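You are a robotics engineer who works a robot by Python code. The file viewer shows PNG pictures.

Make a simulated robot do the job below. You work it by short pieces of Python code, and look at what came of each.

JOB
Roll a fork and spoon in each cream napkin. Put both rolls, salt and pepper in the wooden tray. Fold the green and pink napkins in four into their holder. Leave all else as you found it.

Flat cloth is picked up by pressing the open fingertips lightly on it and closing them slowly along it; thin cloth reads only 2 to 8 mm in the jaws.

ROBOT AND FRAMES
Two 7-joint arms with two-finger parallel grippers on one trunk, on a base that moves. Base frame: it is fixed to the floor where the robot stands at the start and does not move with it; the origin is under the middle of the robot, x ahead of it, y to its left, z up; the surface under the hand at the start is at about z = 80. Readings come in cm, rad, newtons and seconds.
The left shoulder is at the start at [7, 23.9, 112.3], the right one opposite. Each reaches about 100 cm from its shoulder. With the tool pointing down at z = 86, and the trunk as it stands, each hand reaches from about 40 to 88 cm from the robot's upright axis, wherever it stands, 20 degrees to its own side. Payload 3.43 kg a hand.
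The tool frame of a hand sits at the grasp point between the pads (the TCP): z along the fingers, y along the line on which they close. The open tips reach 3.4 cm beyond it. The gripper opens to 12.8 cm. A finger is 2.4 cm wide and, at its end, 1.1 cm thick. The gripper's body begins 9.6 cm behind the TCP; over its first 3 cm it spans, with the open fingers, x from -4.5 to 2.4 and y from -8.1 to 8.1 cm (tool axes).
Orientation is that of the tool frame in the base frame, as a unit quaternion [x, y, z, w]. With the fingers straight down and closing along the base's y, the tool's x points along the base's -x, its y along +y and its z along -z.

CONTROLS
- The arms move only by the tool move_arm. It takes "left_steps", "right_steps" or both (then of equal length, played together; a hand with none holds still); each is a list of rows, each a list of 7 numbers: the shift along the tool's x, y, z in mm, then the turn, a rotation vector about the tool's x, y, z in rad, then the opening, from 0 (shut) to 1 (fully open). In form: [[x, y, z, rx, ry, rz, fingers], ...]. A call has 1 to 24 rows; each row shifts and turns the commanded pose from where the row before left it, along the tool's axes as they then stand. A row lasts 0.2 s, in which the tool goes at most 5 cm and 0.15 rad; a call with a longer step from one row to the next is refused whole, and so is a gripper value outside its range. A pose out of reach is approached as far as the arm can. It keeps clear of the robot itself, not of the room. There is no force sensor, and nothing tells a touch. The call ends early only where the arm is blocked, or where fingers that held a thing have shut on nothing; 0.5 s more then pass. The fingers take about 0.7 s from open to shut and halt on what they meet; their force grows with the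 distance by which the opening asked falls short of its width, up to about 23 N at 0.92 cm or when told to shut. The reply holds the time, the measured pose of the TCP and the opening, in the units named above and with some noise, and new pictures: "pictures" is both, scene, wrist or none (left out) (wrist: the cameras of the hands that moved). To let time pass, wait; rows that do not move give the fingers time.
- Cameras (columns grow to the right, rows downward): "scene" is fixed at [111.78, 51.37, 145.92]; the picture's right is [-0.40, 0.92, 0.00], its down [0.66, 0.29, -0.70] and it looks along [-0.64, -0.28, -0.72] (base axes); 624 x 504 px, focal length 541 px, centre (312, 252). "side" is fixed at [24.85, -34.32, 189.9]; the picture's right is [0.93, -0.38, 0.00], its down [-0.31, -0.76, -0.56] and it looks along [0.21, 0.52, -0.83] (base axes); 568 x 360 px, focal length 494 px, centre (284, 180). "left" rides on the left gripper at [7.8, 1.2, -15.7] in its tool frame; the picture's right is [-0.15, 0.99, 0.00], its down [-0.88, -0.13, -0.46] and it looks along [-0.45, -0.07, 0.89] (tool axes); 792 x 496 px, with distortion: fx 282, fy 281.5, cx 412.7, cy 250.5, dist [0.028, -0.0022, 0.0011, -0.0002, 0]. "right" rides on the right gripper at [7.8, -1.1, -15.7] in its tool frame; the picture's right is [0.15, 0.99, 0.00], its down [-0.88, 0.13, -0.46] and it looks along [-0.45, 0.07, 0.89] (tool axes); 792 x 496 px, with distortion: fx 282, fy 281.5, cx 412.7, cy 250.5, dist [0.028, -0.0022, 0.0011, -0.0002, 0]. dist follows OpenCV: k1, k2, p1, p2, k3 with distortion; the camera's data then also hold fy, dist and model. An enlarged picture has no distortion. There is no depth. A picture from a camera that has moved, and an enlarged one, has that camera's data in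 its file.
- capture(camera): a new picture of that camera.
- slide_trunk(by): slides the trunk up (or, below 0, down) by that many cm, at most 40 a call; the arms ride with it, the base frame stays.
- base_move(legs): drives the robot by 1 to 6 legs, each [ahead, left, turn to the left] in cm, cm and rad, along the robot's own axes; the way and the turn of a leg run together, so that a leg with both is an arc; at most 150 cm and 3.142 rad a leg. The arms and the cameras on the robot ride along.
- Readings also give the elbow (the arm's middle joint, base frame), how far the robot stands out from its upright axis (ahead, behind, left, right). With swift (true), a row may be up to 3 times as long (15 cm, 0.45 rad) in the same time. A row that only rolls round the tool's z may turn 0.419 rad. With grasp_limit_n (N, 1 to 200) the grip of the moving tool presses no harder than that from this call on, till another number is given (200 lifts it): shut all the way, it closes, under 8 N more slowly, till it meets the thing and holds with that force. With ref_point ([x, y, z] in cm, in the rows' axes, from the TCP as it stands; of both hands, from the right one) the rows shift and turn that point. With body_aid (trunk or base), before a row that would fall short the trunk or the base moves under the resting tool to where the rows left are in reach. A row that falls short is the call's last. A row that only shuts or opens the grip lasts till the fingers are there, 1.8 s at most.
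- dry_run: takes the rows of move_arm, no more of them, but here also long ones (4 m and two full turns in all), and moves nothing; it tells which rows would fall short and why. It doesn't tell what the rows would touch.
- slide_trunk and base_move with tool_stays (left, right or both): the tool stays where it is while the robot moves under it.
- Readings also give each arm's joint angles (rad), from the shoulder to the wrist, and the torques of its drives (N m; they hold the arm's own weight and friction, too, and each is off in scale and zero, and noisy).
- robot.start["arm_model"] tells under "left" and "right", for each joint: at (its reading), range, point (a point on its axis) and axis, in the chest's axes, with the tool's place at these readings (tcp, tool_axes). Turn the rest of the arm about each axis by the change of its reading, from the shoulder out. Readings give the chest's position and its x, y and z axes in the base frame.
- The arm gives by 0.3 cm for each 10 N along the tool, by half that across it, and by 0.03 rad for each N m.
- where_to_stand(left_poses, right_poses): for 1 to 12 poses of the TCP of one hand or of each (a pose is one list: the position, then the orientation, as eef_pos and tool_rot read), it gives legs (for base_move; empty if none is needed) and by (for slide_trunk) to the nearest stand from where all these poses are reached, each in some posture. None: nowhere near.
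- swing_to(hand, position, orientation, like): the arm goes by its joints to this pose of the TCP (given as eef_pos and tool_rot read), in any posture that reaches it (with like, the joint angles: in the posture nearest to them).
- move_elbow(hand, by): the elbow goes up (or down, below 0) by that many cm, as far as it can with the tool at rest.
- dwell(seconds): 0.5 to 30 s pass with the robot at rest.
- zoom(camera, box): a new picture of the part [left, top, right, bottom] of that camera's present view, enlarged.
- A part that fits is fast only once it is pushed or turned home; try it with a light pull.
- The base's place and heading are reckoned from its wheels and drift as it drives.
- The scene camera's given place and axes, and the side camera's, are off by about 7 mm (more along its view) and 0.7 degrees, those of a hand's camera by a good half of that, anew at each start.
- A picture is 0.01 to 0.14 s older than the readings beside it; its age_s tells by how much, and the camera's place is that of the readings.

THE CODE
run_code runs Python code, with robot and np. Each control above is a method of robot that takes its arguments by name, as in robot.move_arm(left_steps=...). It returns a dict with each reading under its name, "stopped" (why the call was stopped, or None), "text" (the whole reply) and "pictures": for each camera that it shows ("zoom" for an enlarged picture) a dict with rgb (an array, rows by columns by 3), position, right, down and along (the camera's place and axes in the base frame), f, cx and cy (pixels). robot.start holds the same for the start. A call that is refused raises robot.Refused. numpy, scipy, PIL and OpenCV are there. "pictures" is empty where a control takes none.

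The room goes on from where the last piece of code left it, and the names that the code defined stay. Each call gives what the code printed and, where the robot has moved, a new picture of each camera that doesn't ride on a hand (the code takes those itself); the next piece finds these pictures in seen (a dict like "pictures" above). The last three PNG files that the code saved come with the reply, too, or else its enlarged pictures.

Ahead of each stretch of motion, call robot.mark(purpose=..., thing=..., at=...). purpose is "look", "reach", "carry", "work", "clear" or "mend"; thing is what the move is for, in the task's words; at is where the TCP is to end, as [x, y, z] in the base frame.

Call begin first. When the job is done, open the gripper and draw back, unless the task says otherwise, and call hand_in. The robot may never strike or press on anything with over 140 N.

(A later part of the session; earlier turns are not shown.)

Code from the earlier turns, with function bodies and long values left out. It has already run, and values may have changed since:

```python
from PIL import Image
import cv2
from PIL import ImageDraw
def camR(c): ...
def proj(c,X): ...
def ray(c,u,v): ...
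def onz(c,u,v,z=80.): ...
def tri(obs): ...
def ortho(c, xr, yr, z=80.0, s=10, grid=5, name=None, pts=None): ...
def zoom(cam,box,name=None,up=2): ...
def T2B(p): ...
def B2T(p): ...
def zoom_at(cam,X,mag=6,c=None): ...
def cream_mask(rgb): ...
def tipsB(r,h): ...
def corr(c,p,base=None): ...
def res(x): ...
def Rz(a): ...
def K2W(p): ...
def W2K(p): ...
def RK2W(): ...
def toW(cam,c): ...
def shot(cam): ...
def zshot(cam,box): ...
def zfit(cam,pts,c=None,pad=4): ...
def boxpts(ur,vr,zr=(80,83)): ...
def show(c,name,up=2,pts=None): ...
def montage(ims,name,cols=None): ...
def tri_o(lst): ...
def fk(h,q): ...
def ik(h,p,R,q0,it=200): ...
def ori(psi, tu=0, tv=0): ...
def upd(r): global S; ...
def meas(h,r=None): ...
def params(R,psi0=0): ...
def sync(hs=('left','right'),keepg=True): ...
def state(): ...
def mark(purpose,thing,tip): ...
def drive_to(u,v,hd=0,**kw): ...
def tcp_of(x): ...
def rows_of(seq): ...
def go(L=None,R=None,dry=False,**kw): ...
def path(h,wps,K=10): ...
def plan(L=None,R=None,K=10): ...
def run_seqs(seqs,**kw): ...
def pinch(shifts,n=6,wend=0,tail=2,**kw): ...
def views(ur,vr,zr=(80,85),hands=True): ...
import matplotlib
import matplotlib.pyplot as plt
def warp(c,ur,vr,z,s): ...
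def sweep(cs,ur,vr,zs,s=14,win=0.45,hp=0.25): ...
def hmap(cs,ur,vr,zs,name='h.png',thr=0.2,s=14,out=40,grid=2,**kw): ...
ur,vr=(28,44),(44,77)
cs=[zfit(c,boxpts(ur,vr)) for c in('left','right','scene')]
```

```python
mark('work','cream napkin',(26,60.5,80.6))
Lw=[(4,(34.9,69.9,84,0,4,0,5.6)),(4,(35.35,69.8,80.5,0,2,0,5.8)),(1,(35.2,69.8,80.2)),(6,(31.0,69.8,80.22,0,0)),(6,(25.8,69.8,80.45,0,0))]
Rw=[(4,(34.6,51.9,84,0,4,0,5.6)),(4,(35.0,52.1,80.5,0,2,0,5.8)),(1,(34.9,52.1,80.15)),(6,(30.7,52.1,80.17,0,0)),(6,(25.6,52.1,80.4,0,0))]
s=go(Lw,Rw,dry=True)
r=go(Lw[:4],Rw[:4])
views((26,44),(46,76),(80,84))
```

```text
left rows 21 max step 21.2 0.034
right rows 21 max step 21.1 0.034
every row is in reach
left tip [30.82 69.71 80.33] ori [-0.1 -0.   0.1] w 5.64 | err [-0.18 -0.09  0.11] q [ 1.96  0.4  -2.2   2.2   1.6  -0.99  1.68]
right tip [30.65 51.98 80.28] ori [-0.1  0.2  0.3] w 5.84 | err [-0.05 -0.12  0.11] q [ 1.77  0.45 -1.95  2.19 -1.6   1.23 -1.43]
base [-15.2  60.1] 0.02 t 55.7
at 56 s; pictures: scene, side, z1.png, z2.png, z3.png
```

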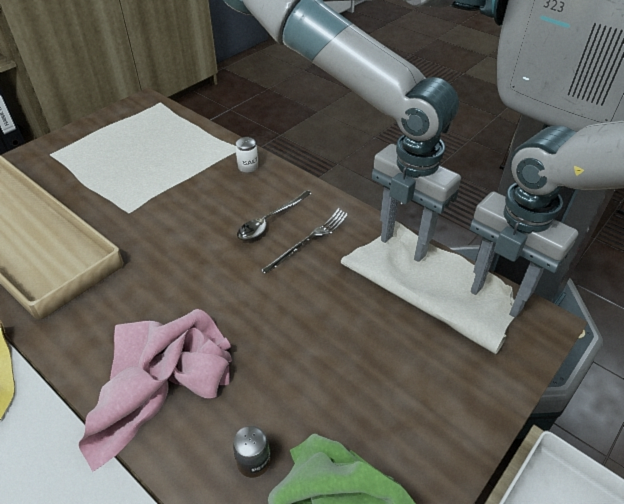

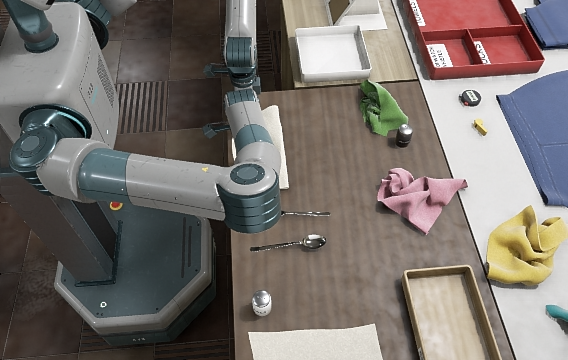

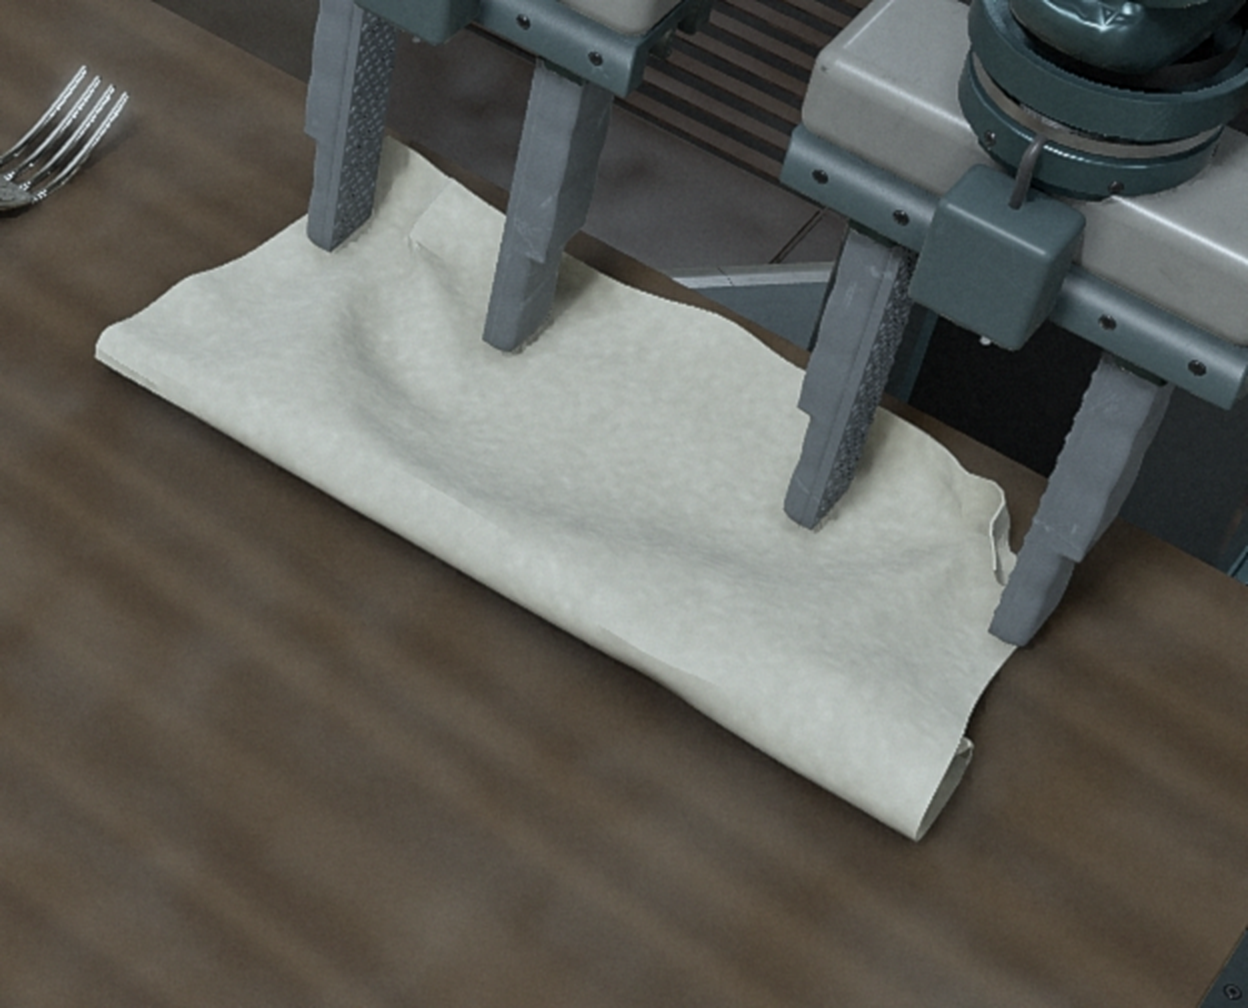

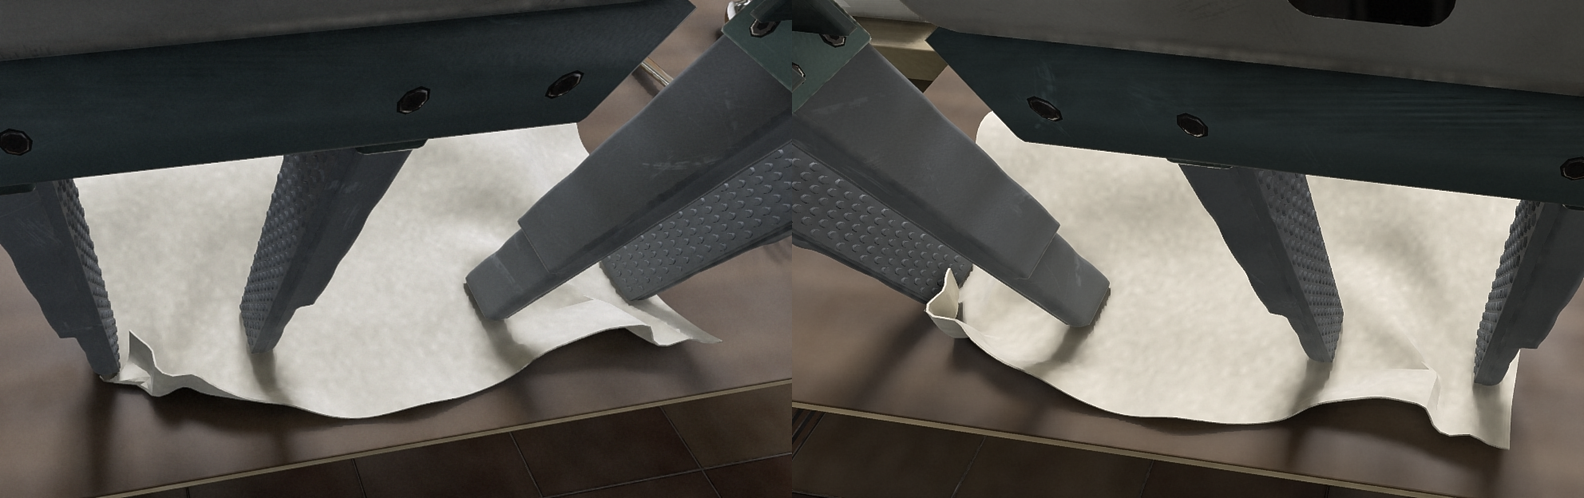

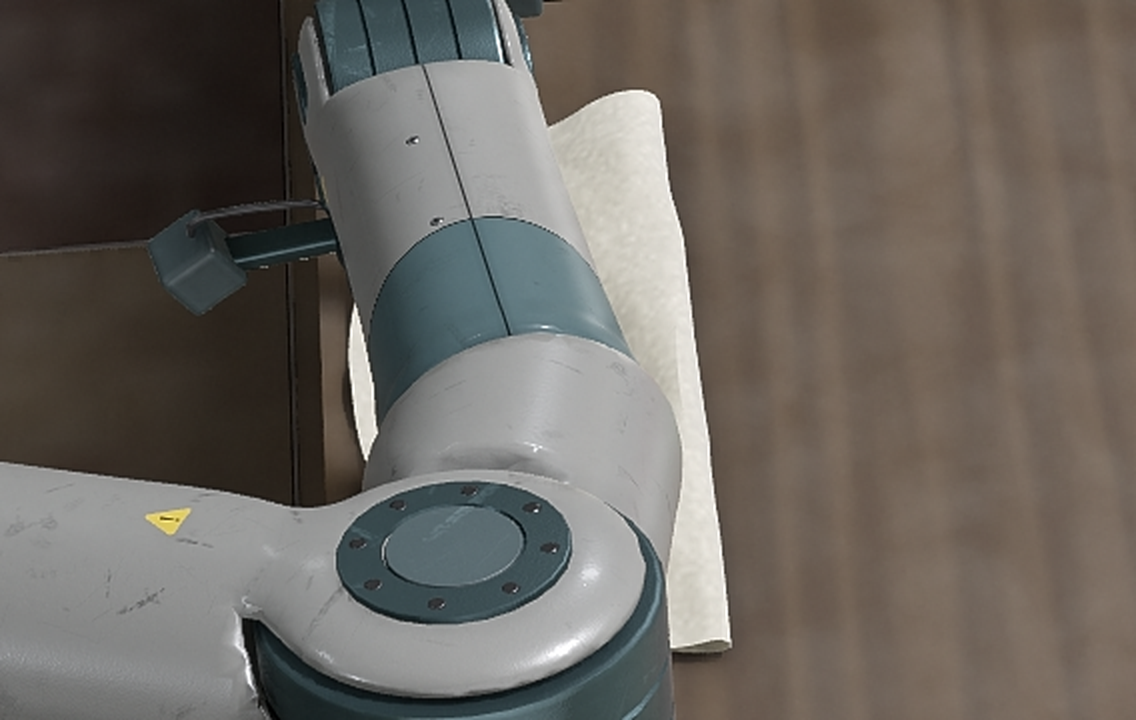

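```python
r=go([(3,(31.7,72.3,80.45,0,0,0,5.8)),(5,(27.8,77,80.45))],[(3,(31,51.5,84,0,0,0,5.5)),(5,(35,43,86,0,0,0,4))])
mark('reach','cream napkin',(39.2,61,80.5))
r=go([(3,(29,76.5,85.5,-10,0,0,6)),(10,(39.2,61.0,86.5,-90,0,0,6.6))],[(8,(40.1,29.7,85,1,0,0,3.2))])
ur,vr=(24,46),(44,78)
cs=[zfit(c,boxpts(ur,vr)) for c in('left','scene')]
montage([ortho(c,ur,vr,z=81,s=26,grid=2) for c in cs],'m1.png',1)
show(cs[1],'z1.png')
ortho(shot('right'),(28,52),(22,38),z=81.4,s=30,grid=2,name='m2.png',pts=[(42.48,29.62),(40,29.6)])
```

```text
left tip [27.65 76.92 80.57] ori [-0.1  0.1  0.1] w 5.64 | err [-0.15 -0.08  0.12] q [ 1.94  0.62 -2.19  2.36  1.5  -1.08  1.66]
right tip [34.94 42.89 86.07] ori [-0.1  0.3  0.1] w 4.04 | err [-0.06 -0.11  0.07] q [ 1.88  0.68 -1.94  2.15 -1.47  1.3  -1.73]
base [-15.2  60.1] 0.02 t 58.0
left tip [38.99 60.81 86.58] ori [-90.2  -0.1   0.1] w 6.54 | err [-0.21 -0.19  0.08] q [ 1.88  0.28 -1.92  1.84  1.8  -1.24 -0.1 ]
right tip [40.07 29.53 85.09] ori [0.9 0.3 0.2] w 3.14 | err [-0.03 -0.17  0.09] q [ 1.88  0.92 -1.98  1.98 -1.48  1.34 -2.15]
base [-15.2  60.1] 0.02 t 61.6
at 62 s; pictures: scene, side, m1.png, z1.png, m2.png
```

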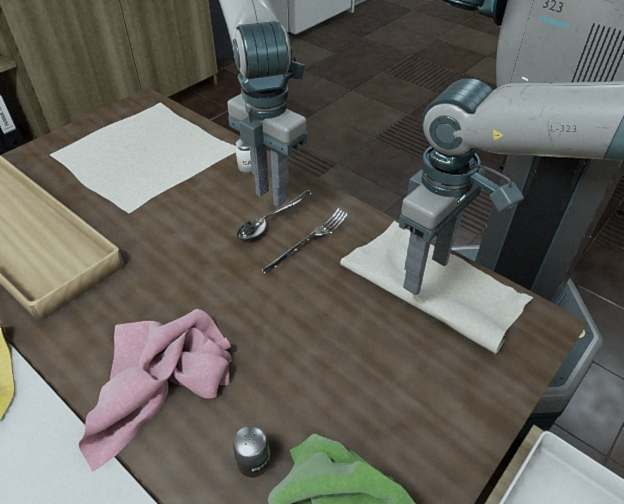

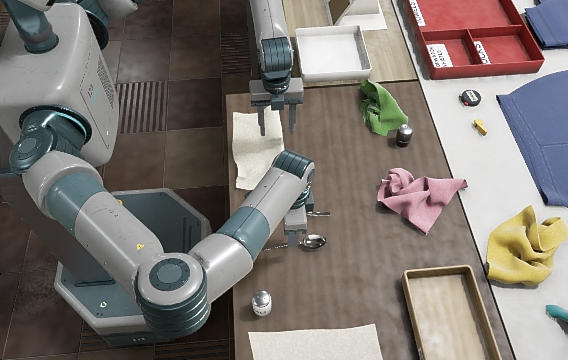

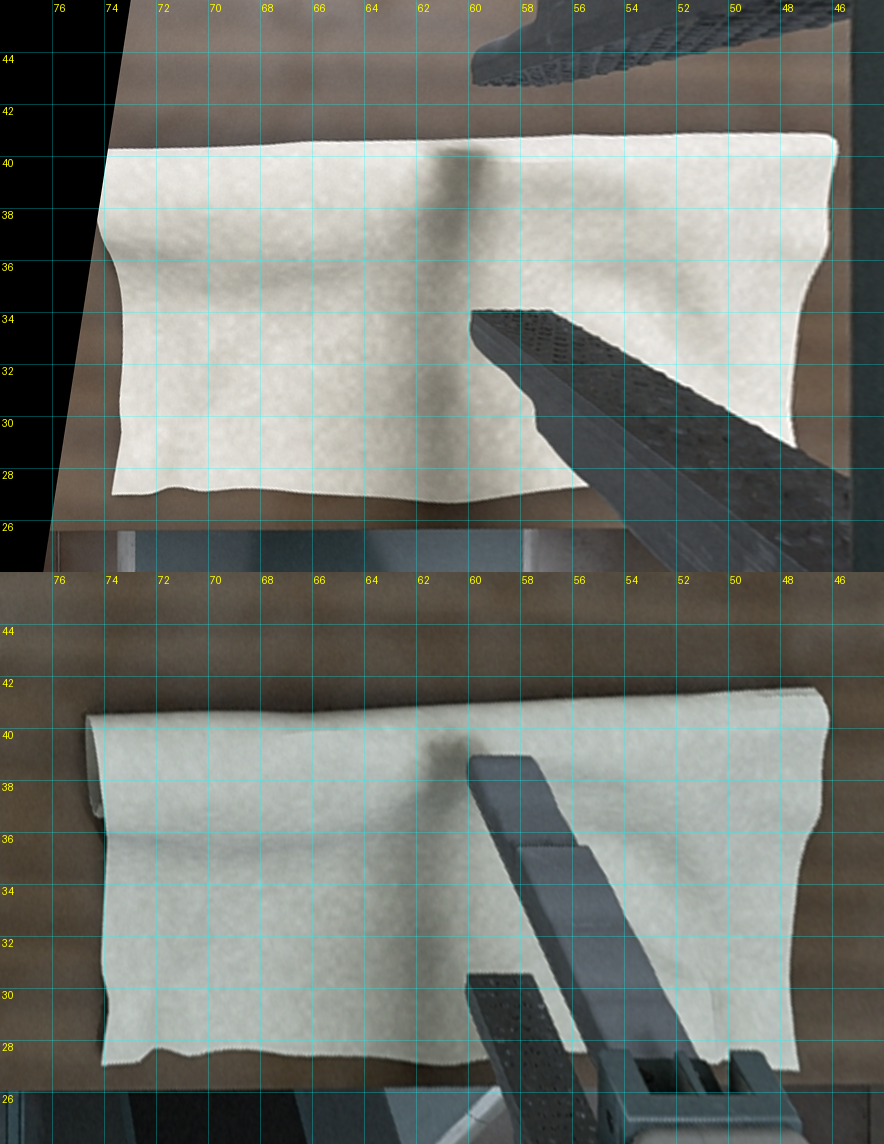

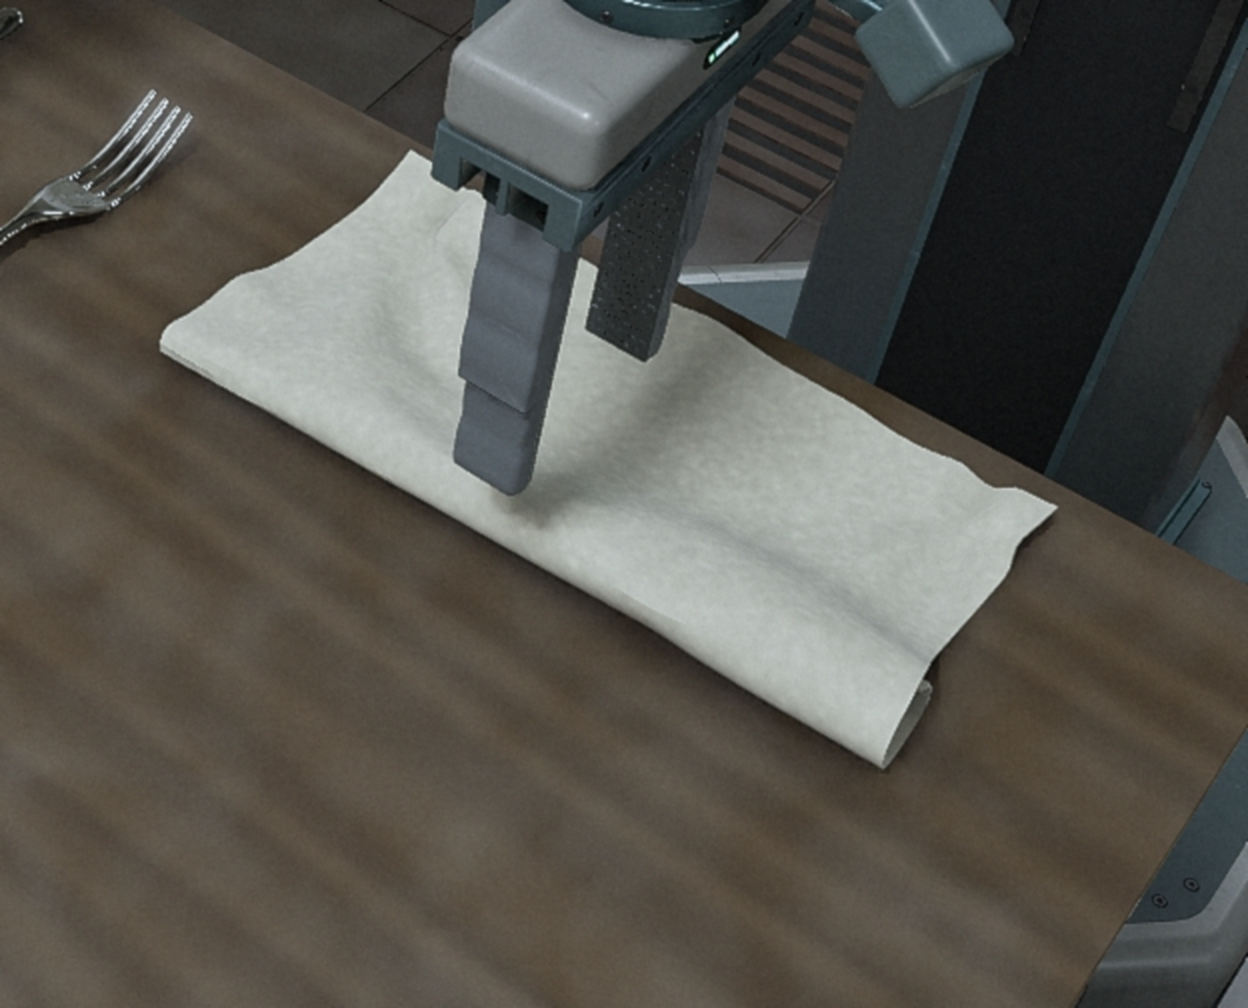

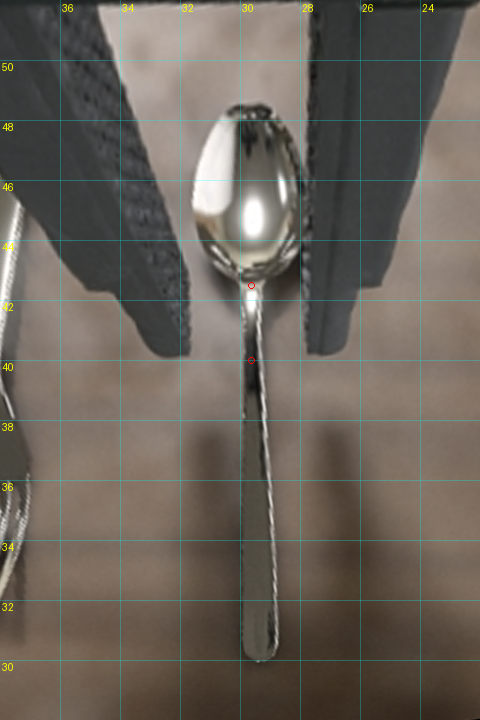

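```python
r=go([(3,(38.6,61.0,83,-90,0,0,6.5)),(3,(38.6,61.0,80.33))],[(5,(40.05,29.75,80.3,1,0,0,3.0))])
r=go([(6,(39.0,61.0,80.33,-90,0,0,1.6)),(1,[None]*6+[0]),(3,())],[(2,[None]*6+[1.3]),(1,[None]*6+[0]),(3,())],grasp_limit_n=10)
ur,vr=(24,46),(44,78)
cs=[zfit(c,boxpts(ur,vr)) for c in('left','scene')]
show(cs[1],'z1.png'); Image.fromarray(cs[0]['rgb']).resize((1584,996)).save('z2.png')
ortho(shot('right'),(28,52),(22,38),z=81.4,s=30,grid=2,name='m2.png')
```

```text
left tip [38.42 60.87 80.4 ] ori [-90.1  -0.1   0.1] w 6.54 | err [-0.18 -0.13  0.07] q [ 1.8   0.26 -1.99  1.86  1.69 -1.17 -0.04]
right tip [40.01 29.57 80.38] ori [0.9 0.2 0.1] w 3.14 | err [-0.04 -0.18  0.08] q [ 1.79  0.92 -2.    1.98 -1.55  1.28 -2.13]
base [-15.2  60.1] 0.02 t 63.8
left tip [38.83 60.8  80.48] ori [-90.1   0.    0. ] w 1.06 | err [-0.17 -0.2   0.15] q [ 1.79  0.26 -1.98  1.84  1.69 -1.18 -0.06]
right tip [40.07 29.64 80.44] ori [1.1 0.1 0.2] w 0.62 | err [ 0.02 -0.11  0.14] q [ 1.79  0.92 -2.    1.97 -1.55  1.28 -2.13]
base [-15.2  60.1] 0.02 t 68.3
at 72 s; pictures: scene, side, z1.png, z2.png, m2.png
```

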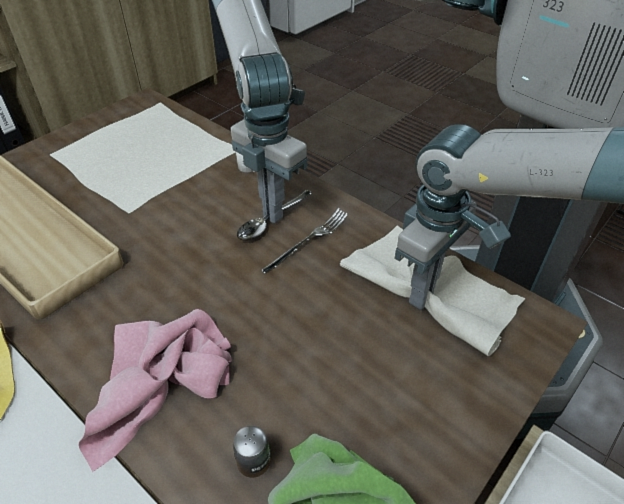

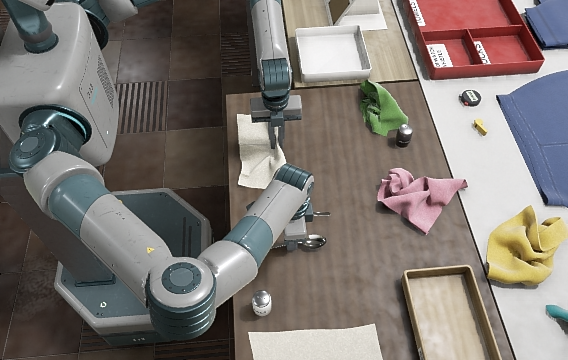

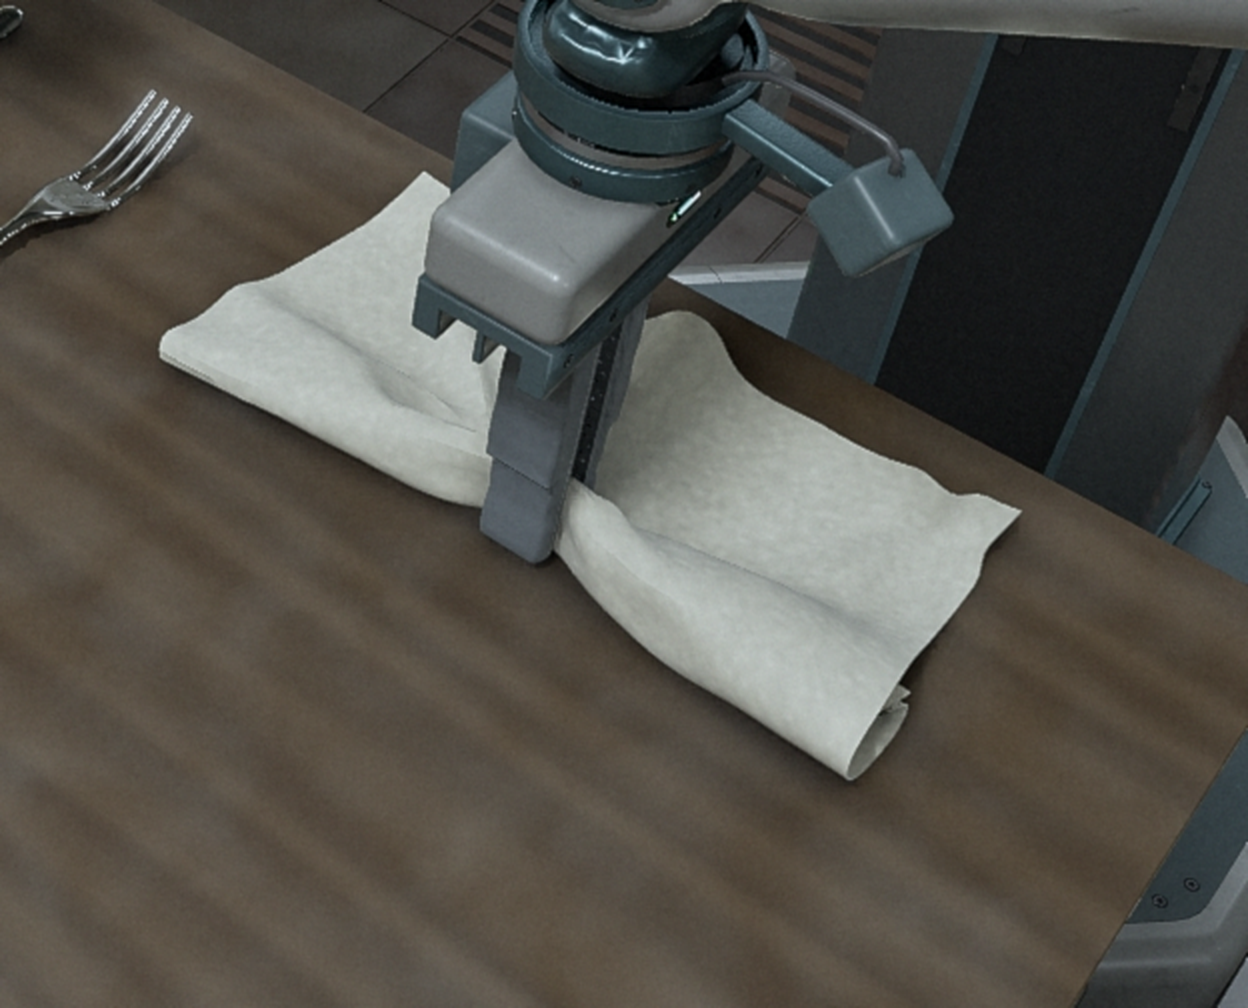

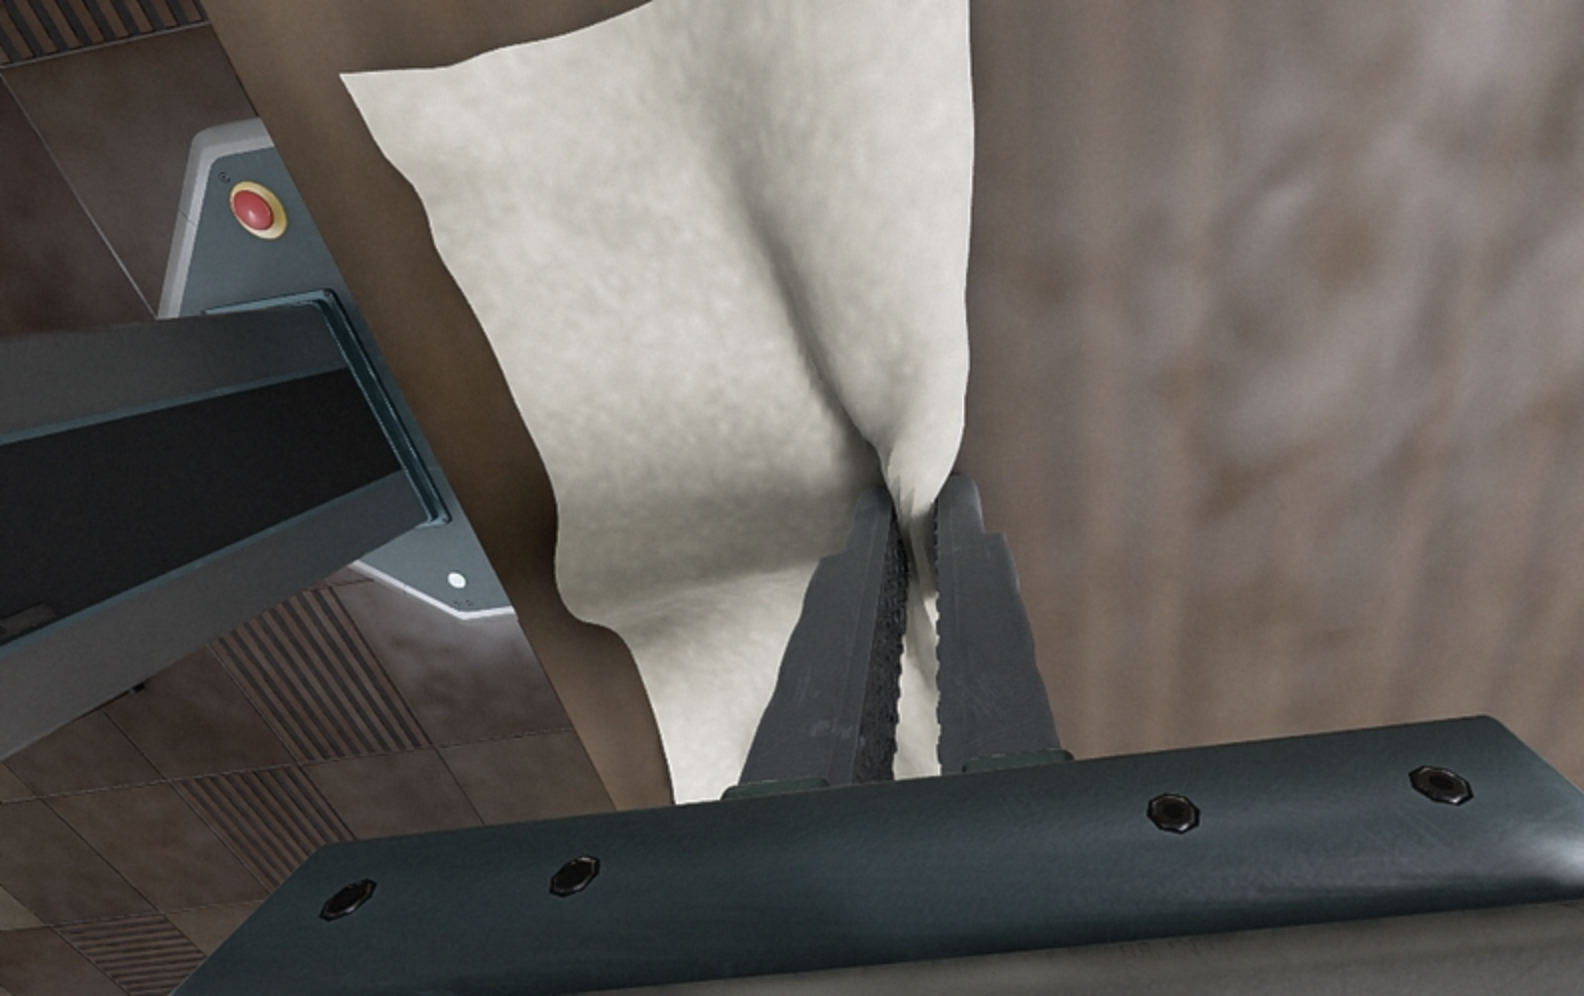

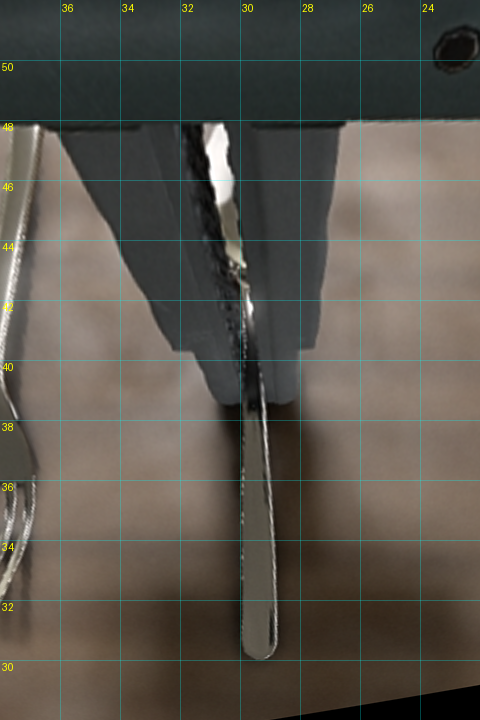

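```python
mark('work','cream napkin',(40,61,82))
r=go([(4,(40,61,84.5,-90,0,0,0)),(6,(48,61,89.5,-90,0,0,0))],[(8,(38,28,91,0,0,0,0))])
ur,vr=(38,54),(44,78)
for c,n in(('scene','z1.png'),('side','z2.png')): show(zfit(c,boxpts(ur,vr,(80,92))),n)
z=zfit('right',boxpts(ur,vr,(80,92))); Image.fromarray(z['rgb']).rotate(180).resize((1584,996)).save('z3.png')
```

```text
left tip [47.82 60.8  89.57] ori [-90.2   0.3   0.2] w 0.47 | err [-0.18 -0.2   0.07] q [ 1.87  0.23 -1.9   1.53  1.87 -1.33 -0.36]
right tip [37.93 27.86 91.14] ori [-0.1 -0.2 -0. ] w 0.62 | err [-0.07 -0.14  0.14] q [ 1.99  0.98 -1.95  2.02 -1.38  1.45 -2.16]
base [-15.2  60.1] 0.02 t 75.6
at 79 s; pictures: scene, side, z1.png, z2.png, z3.png
```

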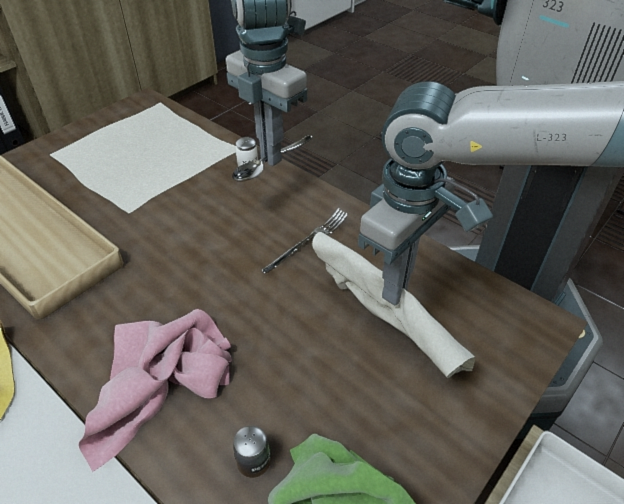

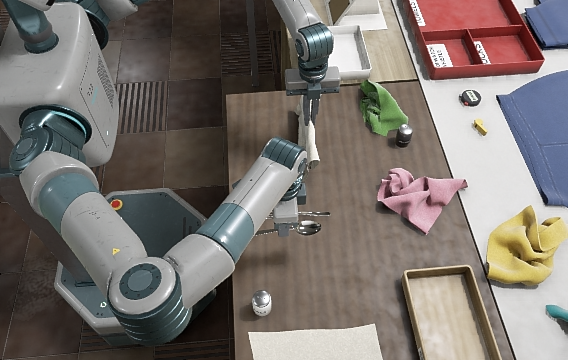

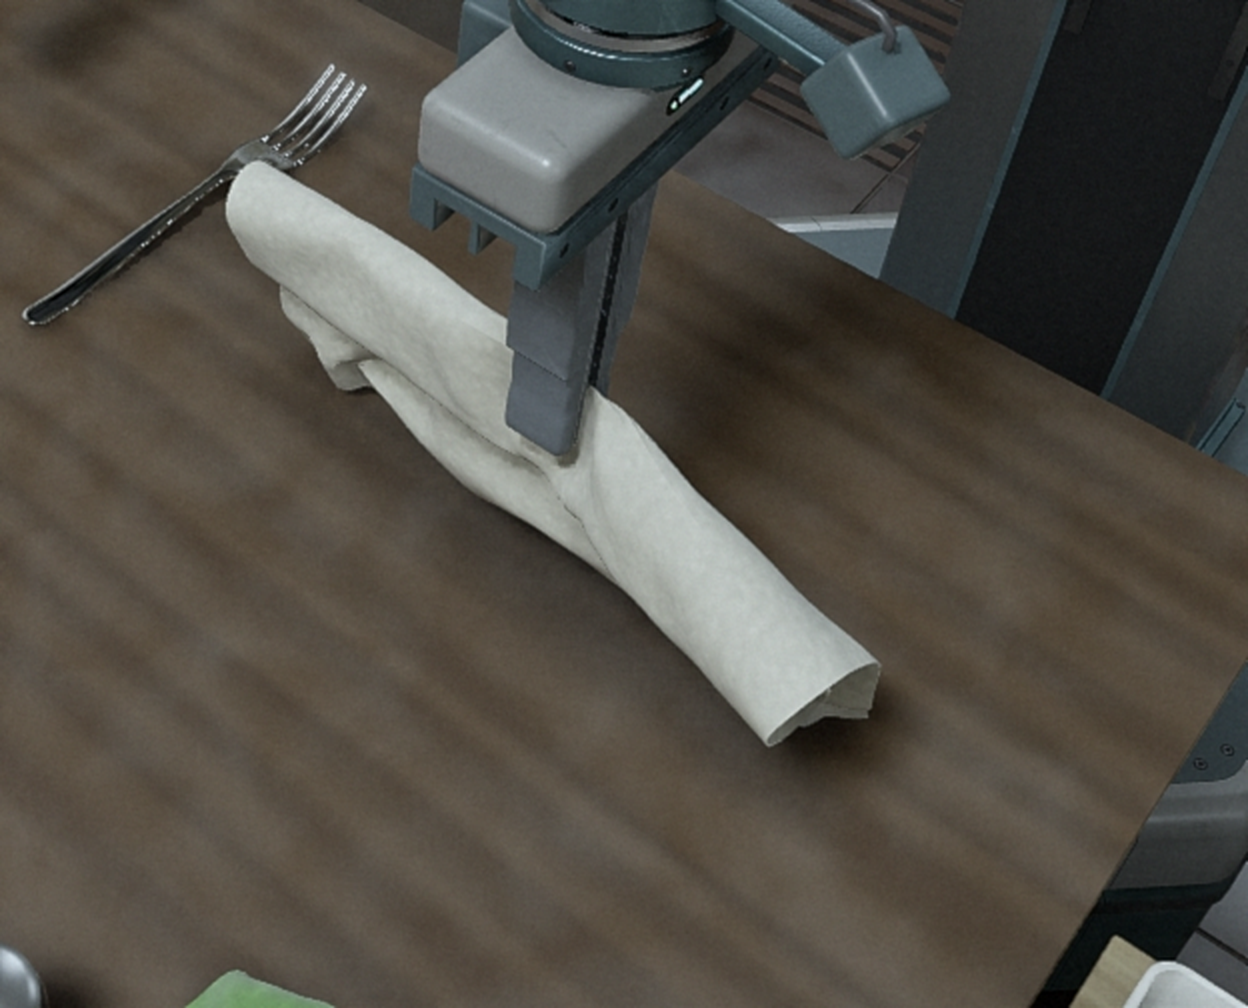

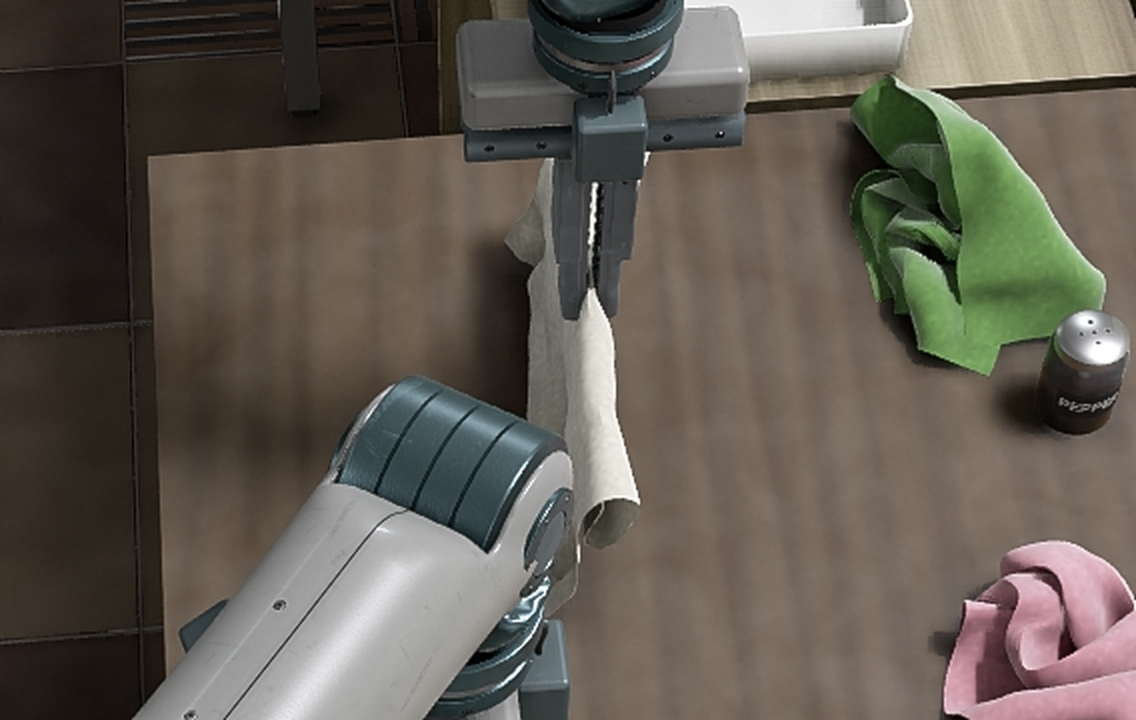

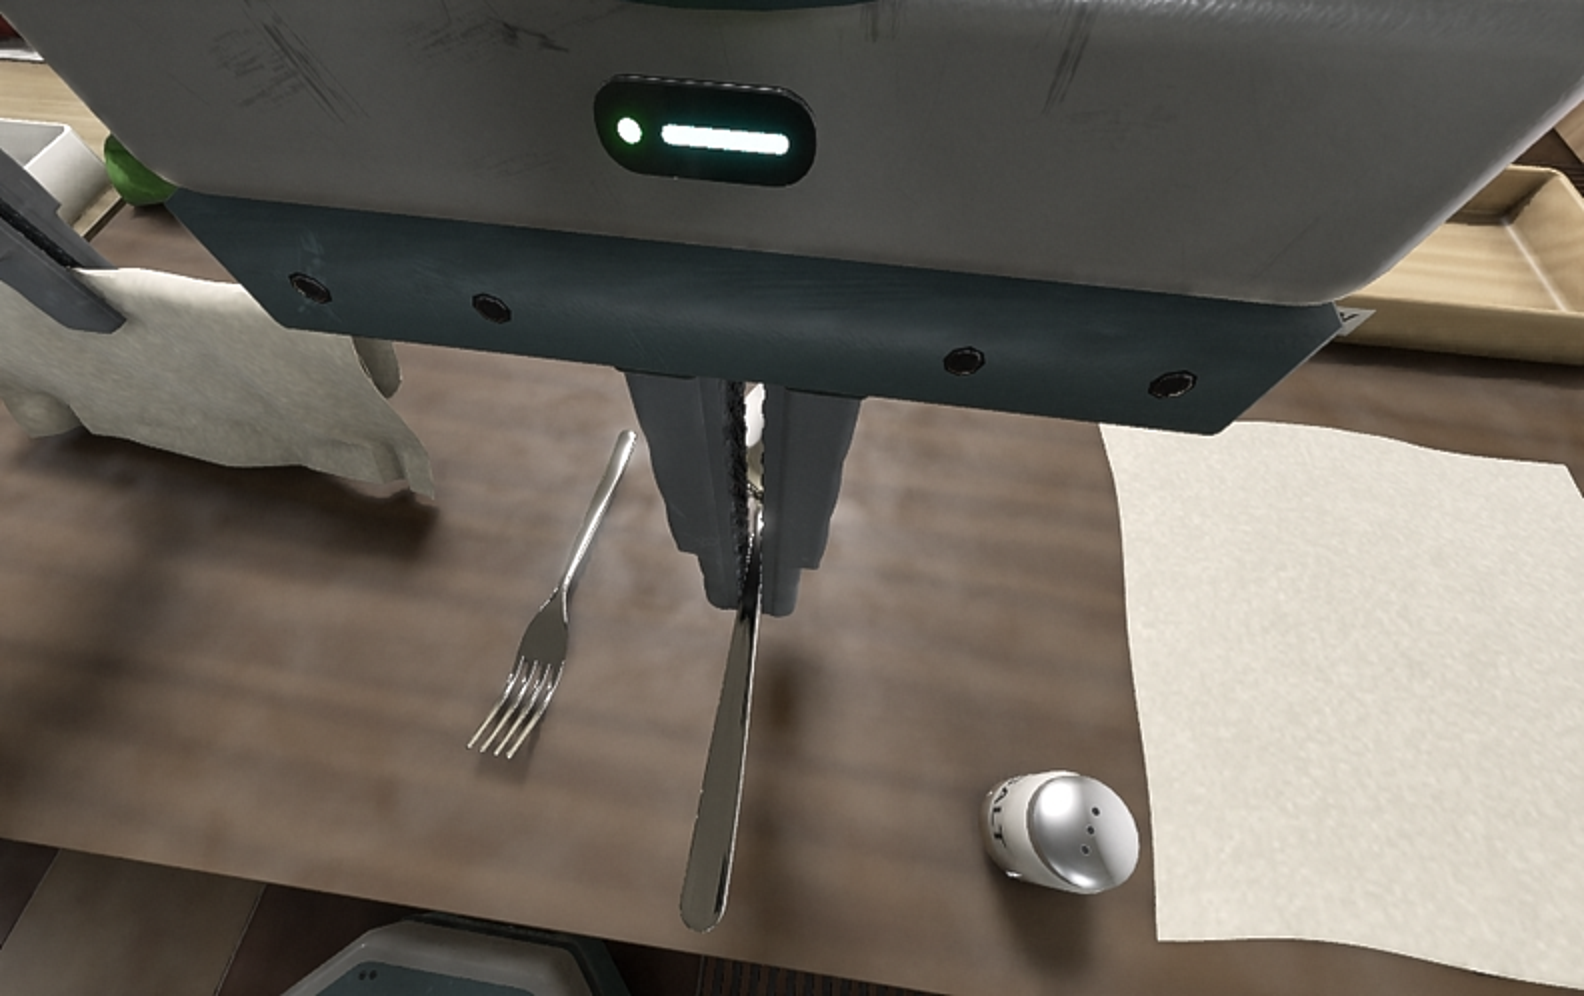

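```python
cl=shot('left'); show(cl,'z1.png')
z=zshot('scene',[420,335,490,392]); show(z,'z2.png')
z=zshot('scene',[305,225,425,335]); show(z,'z3.png')
```

```text
at 79 s; pictures: z1.png, z2.png, z3.png
```

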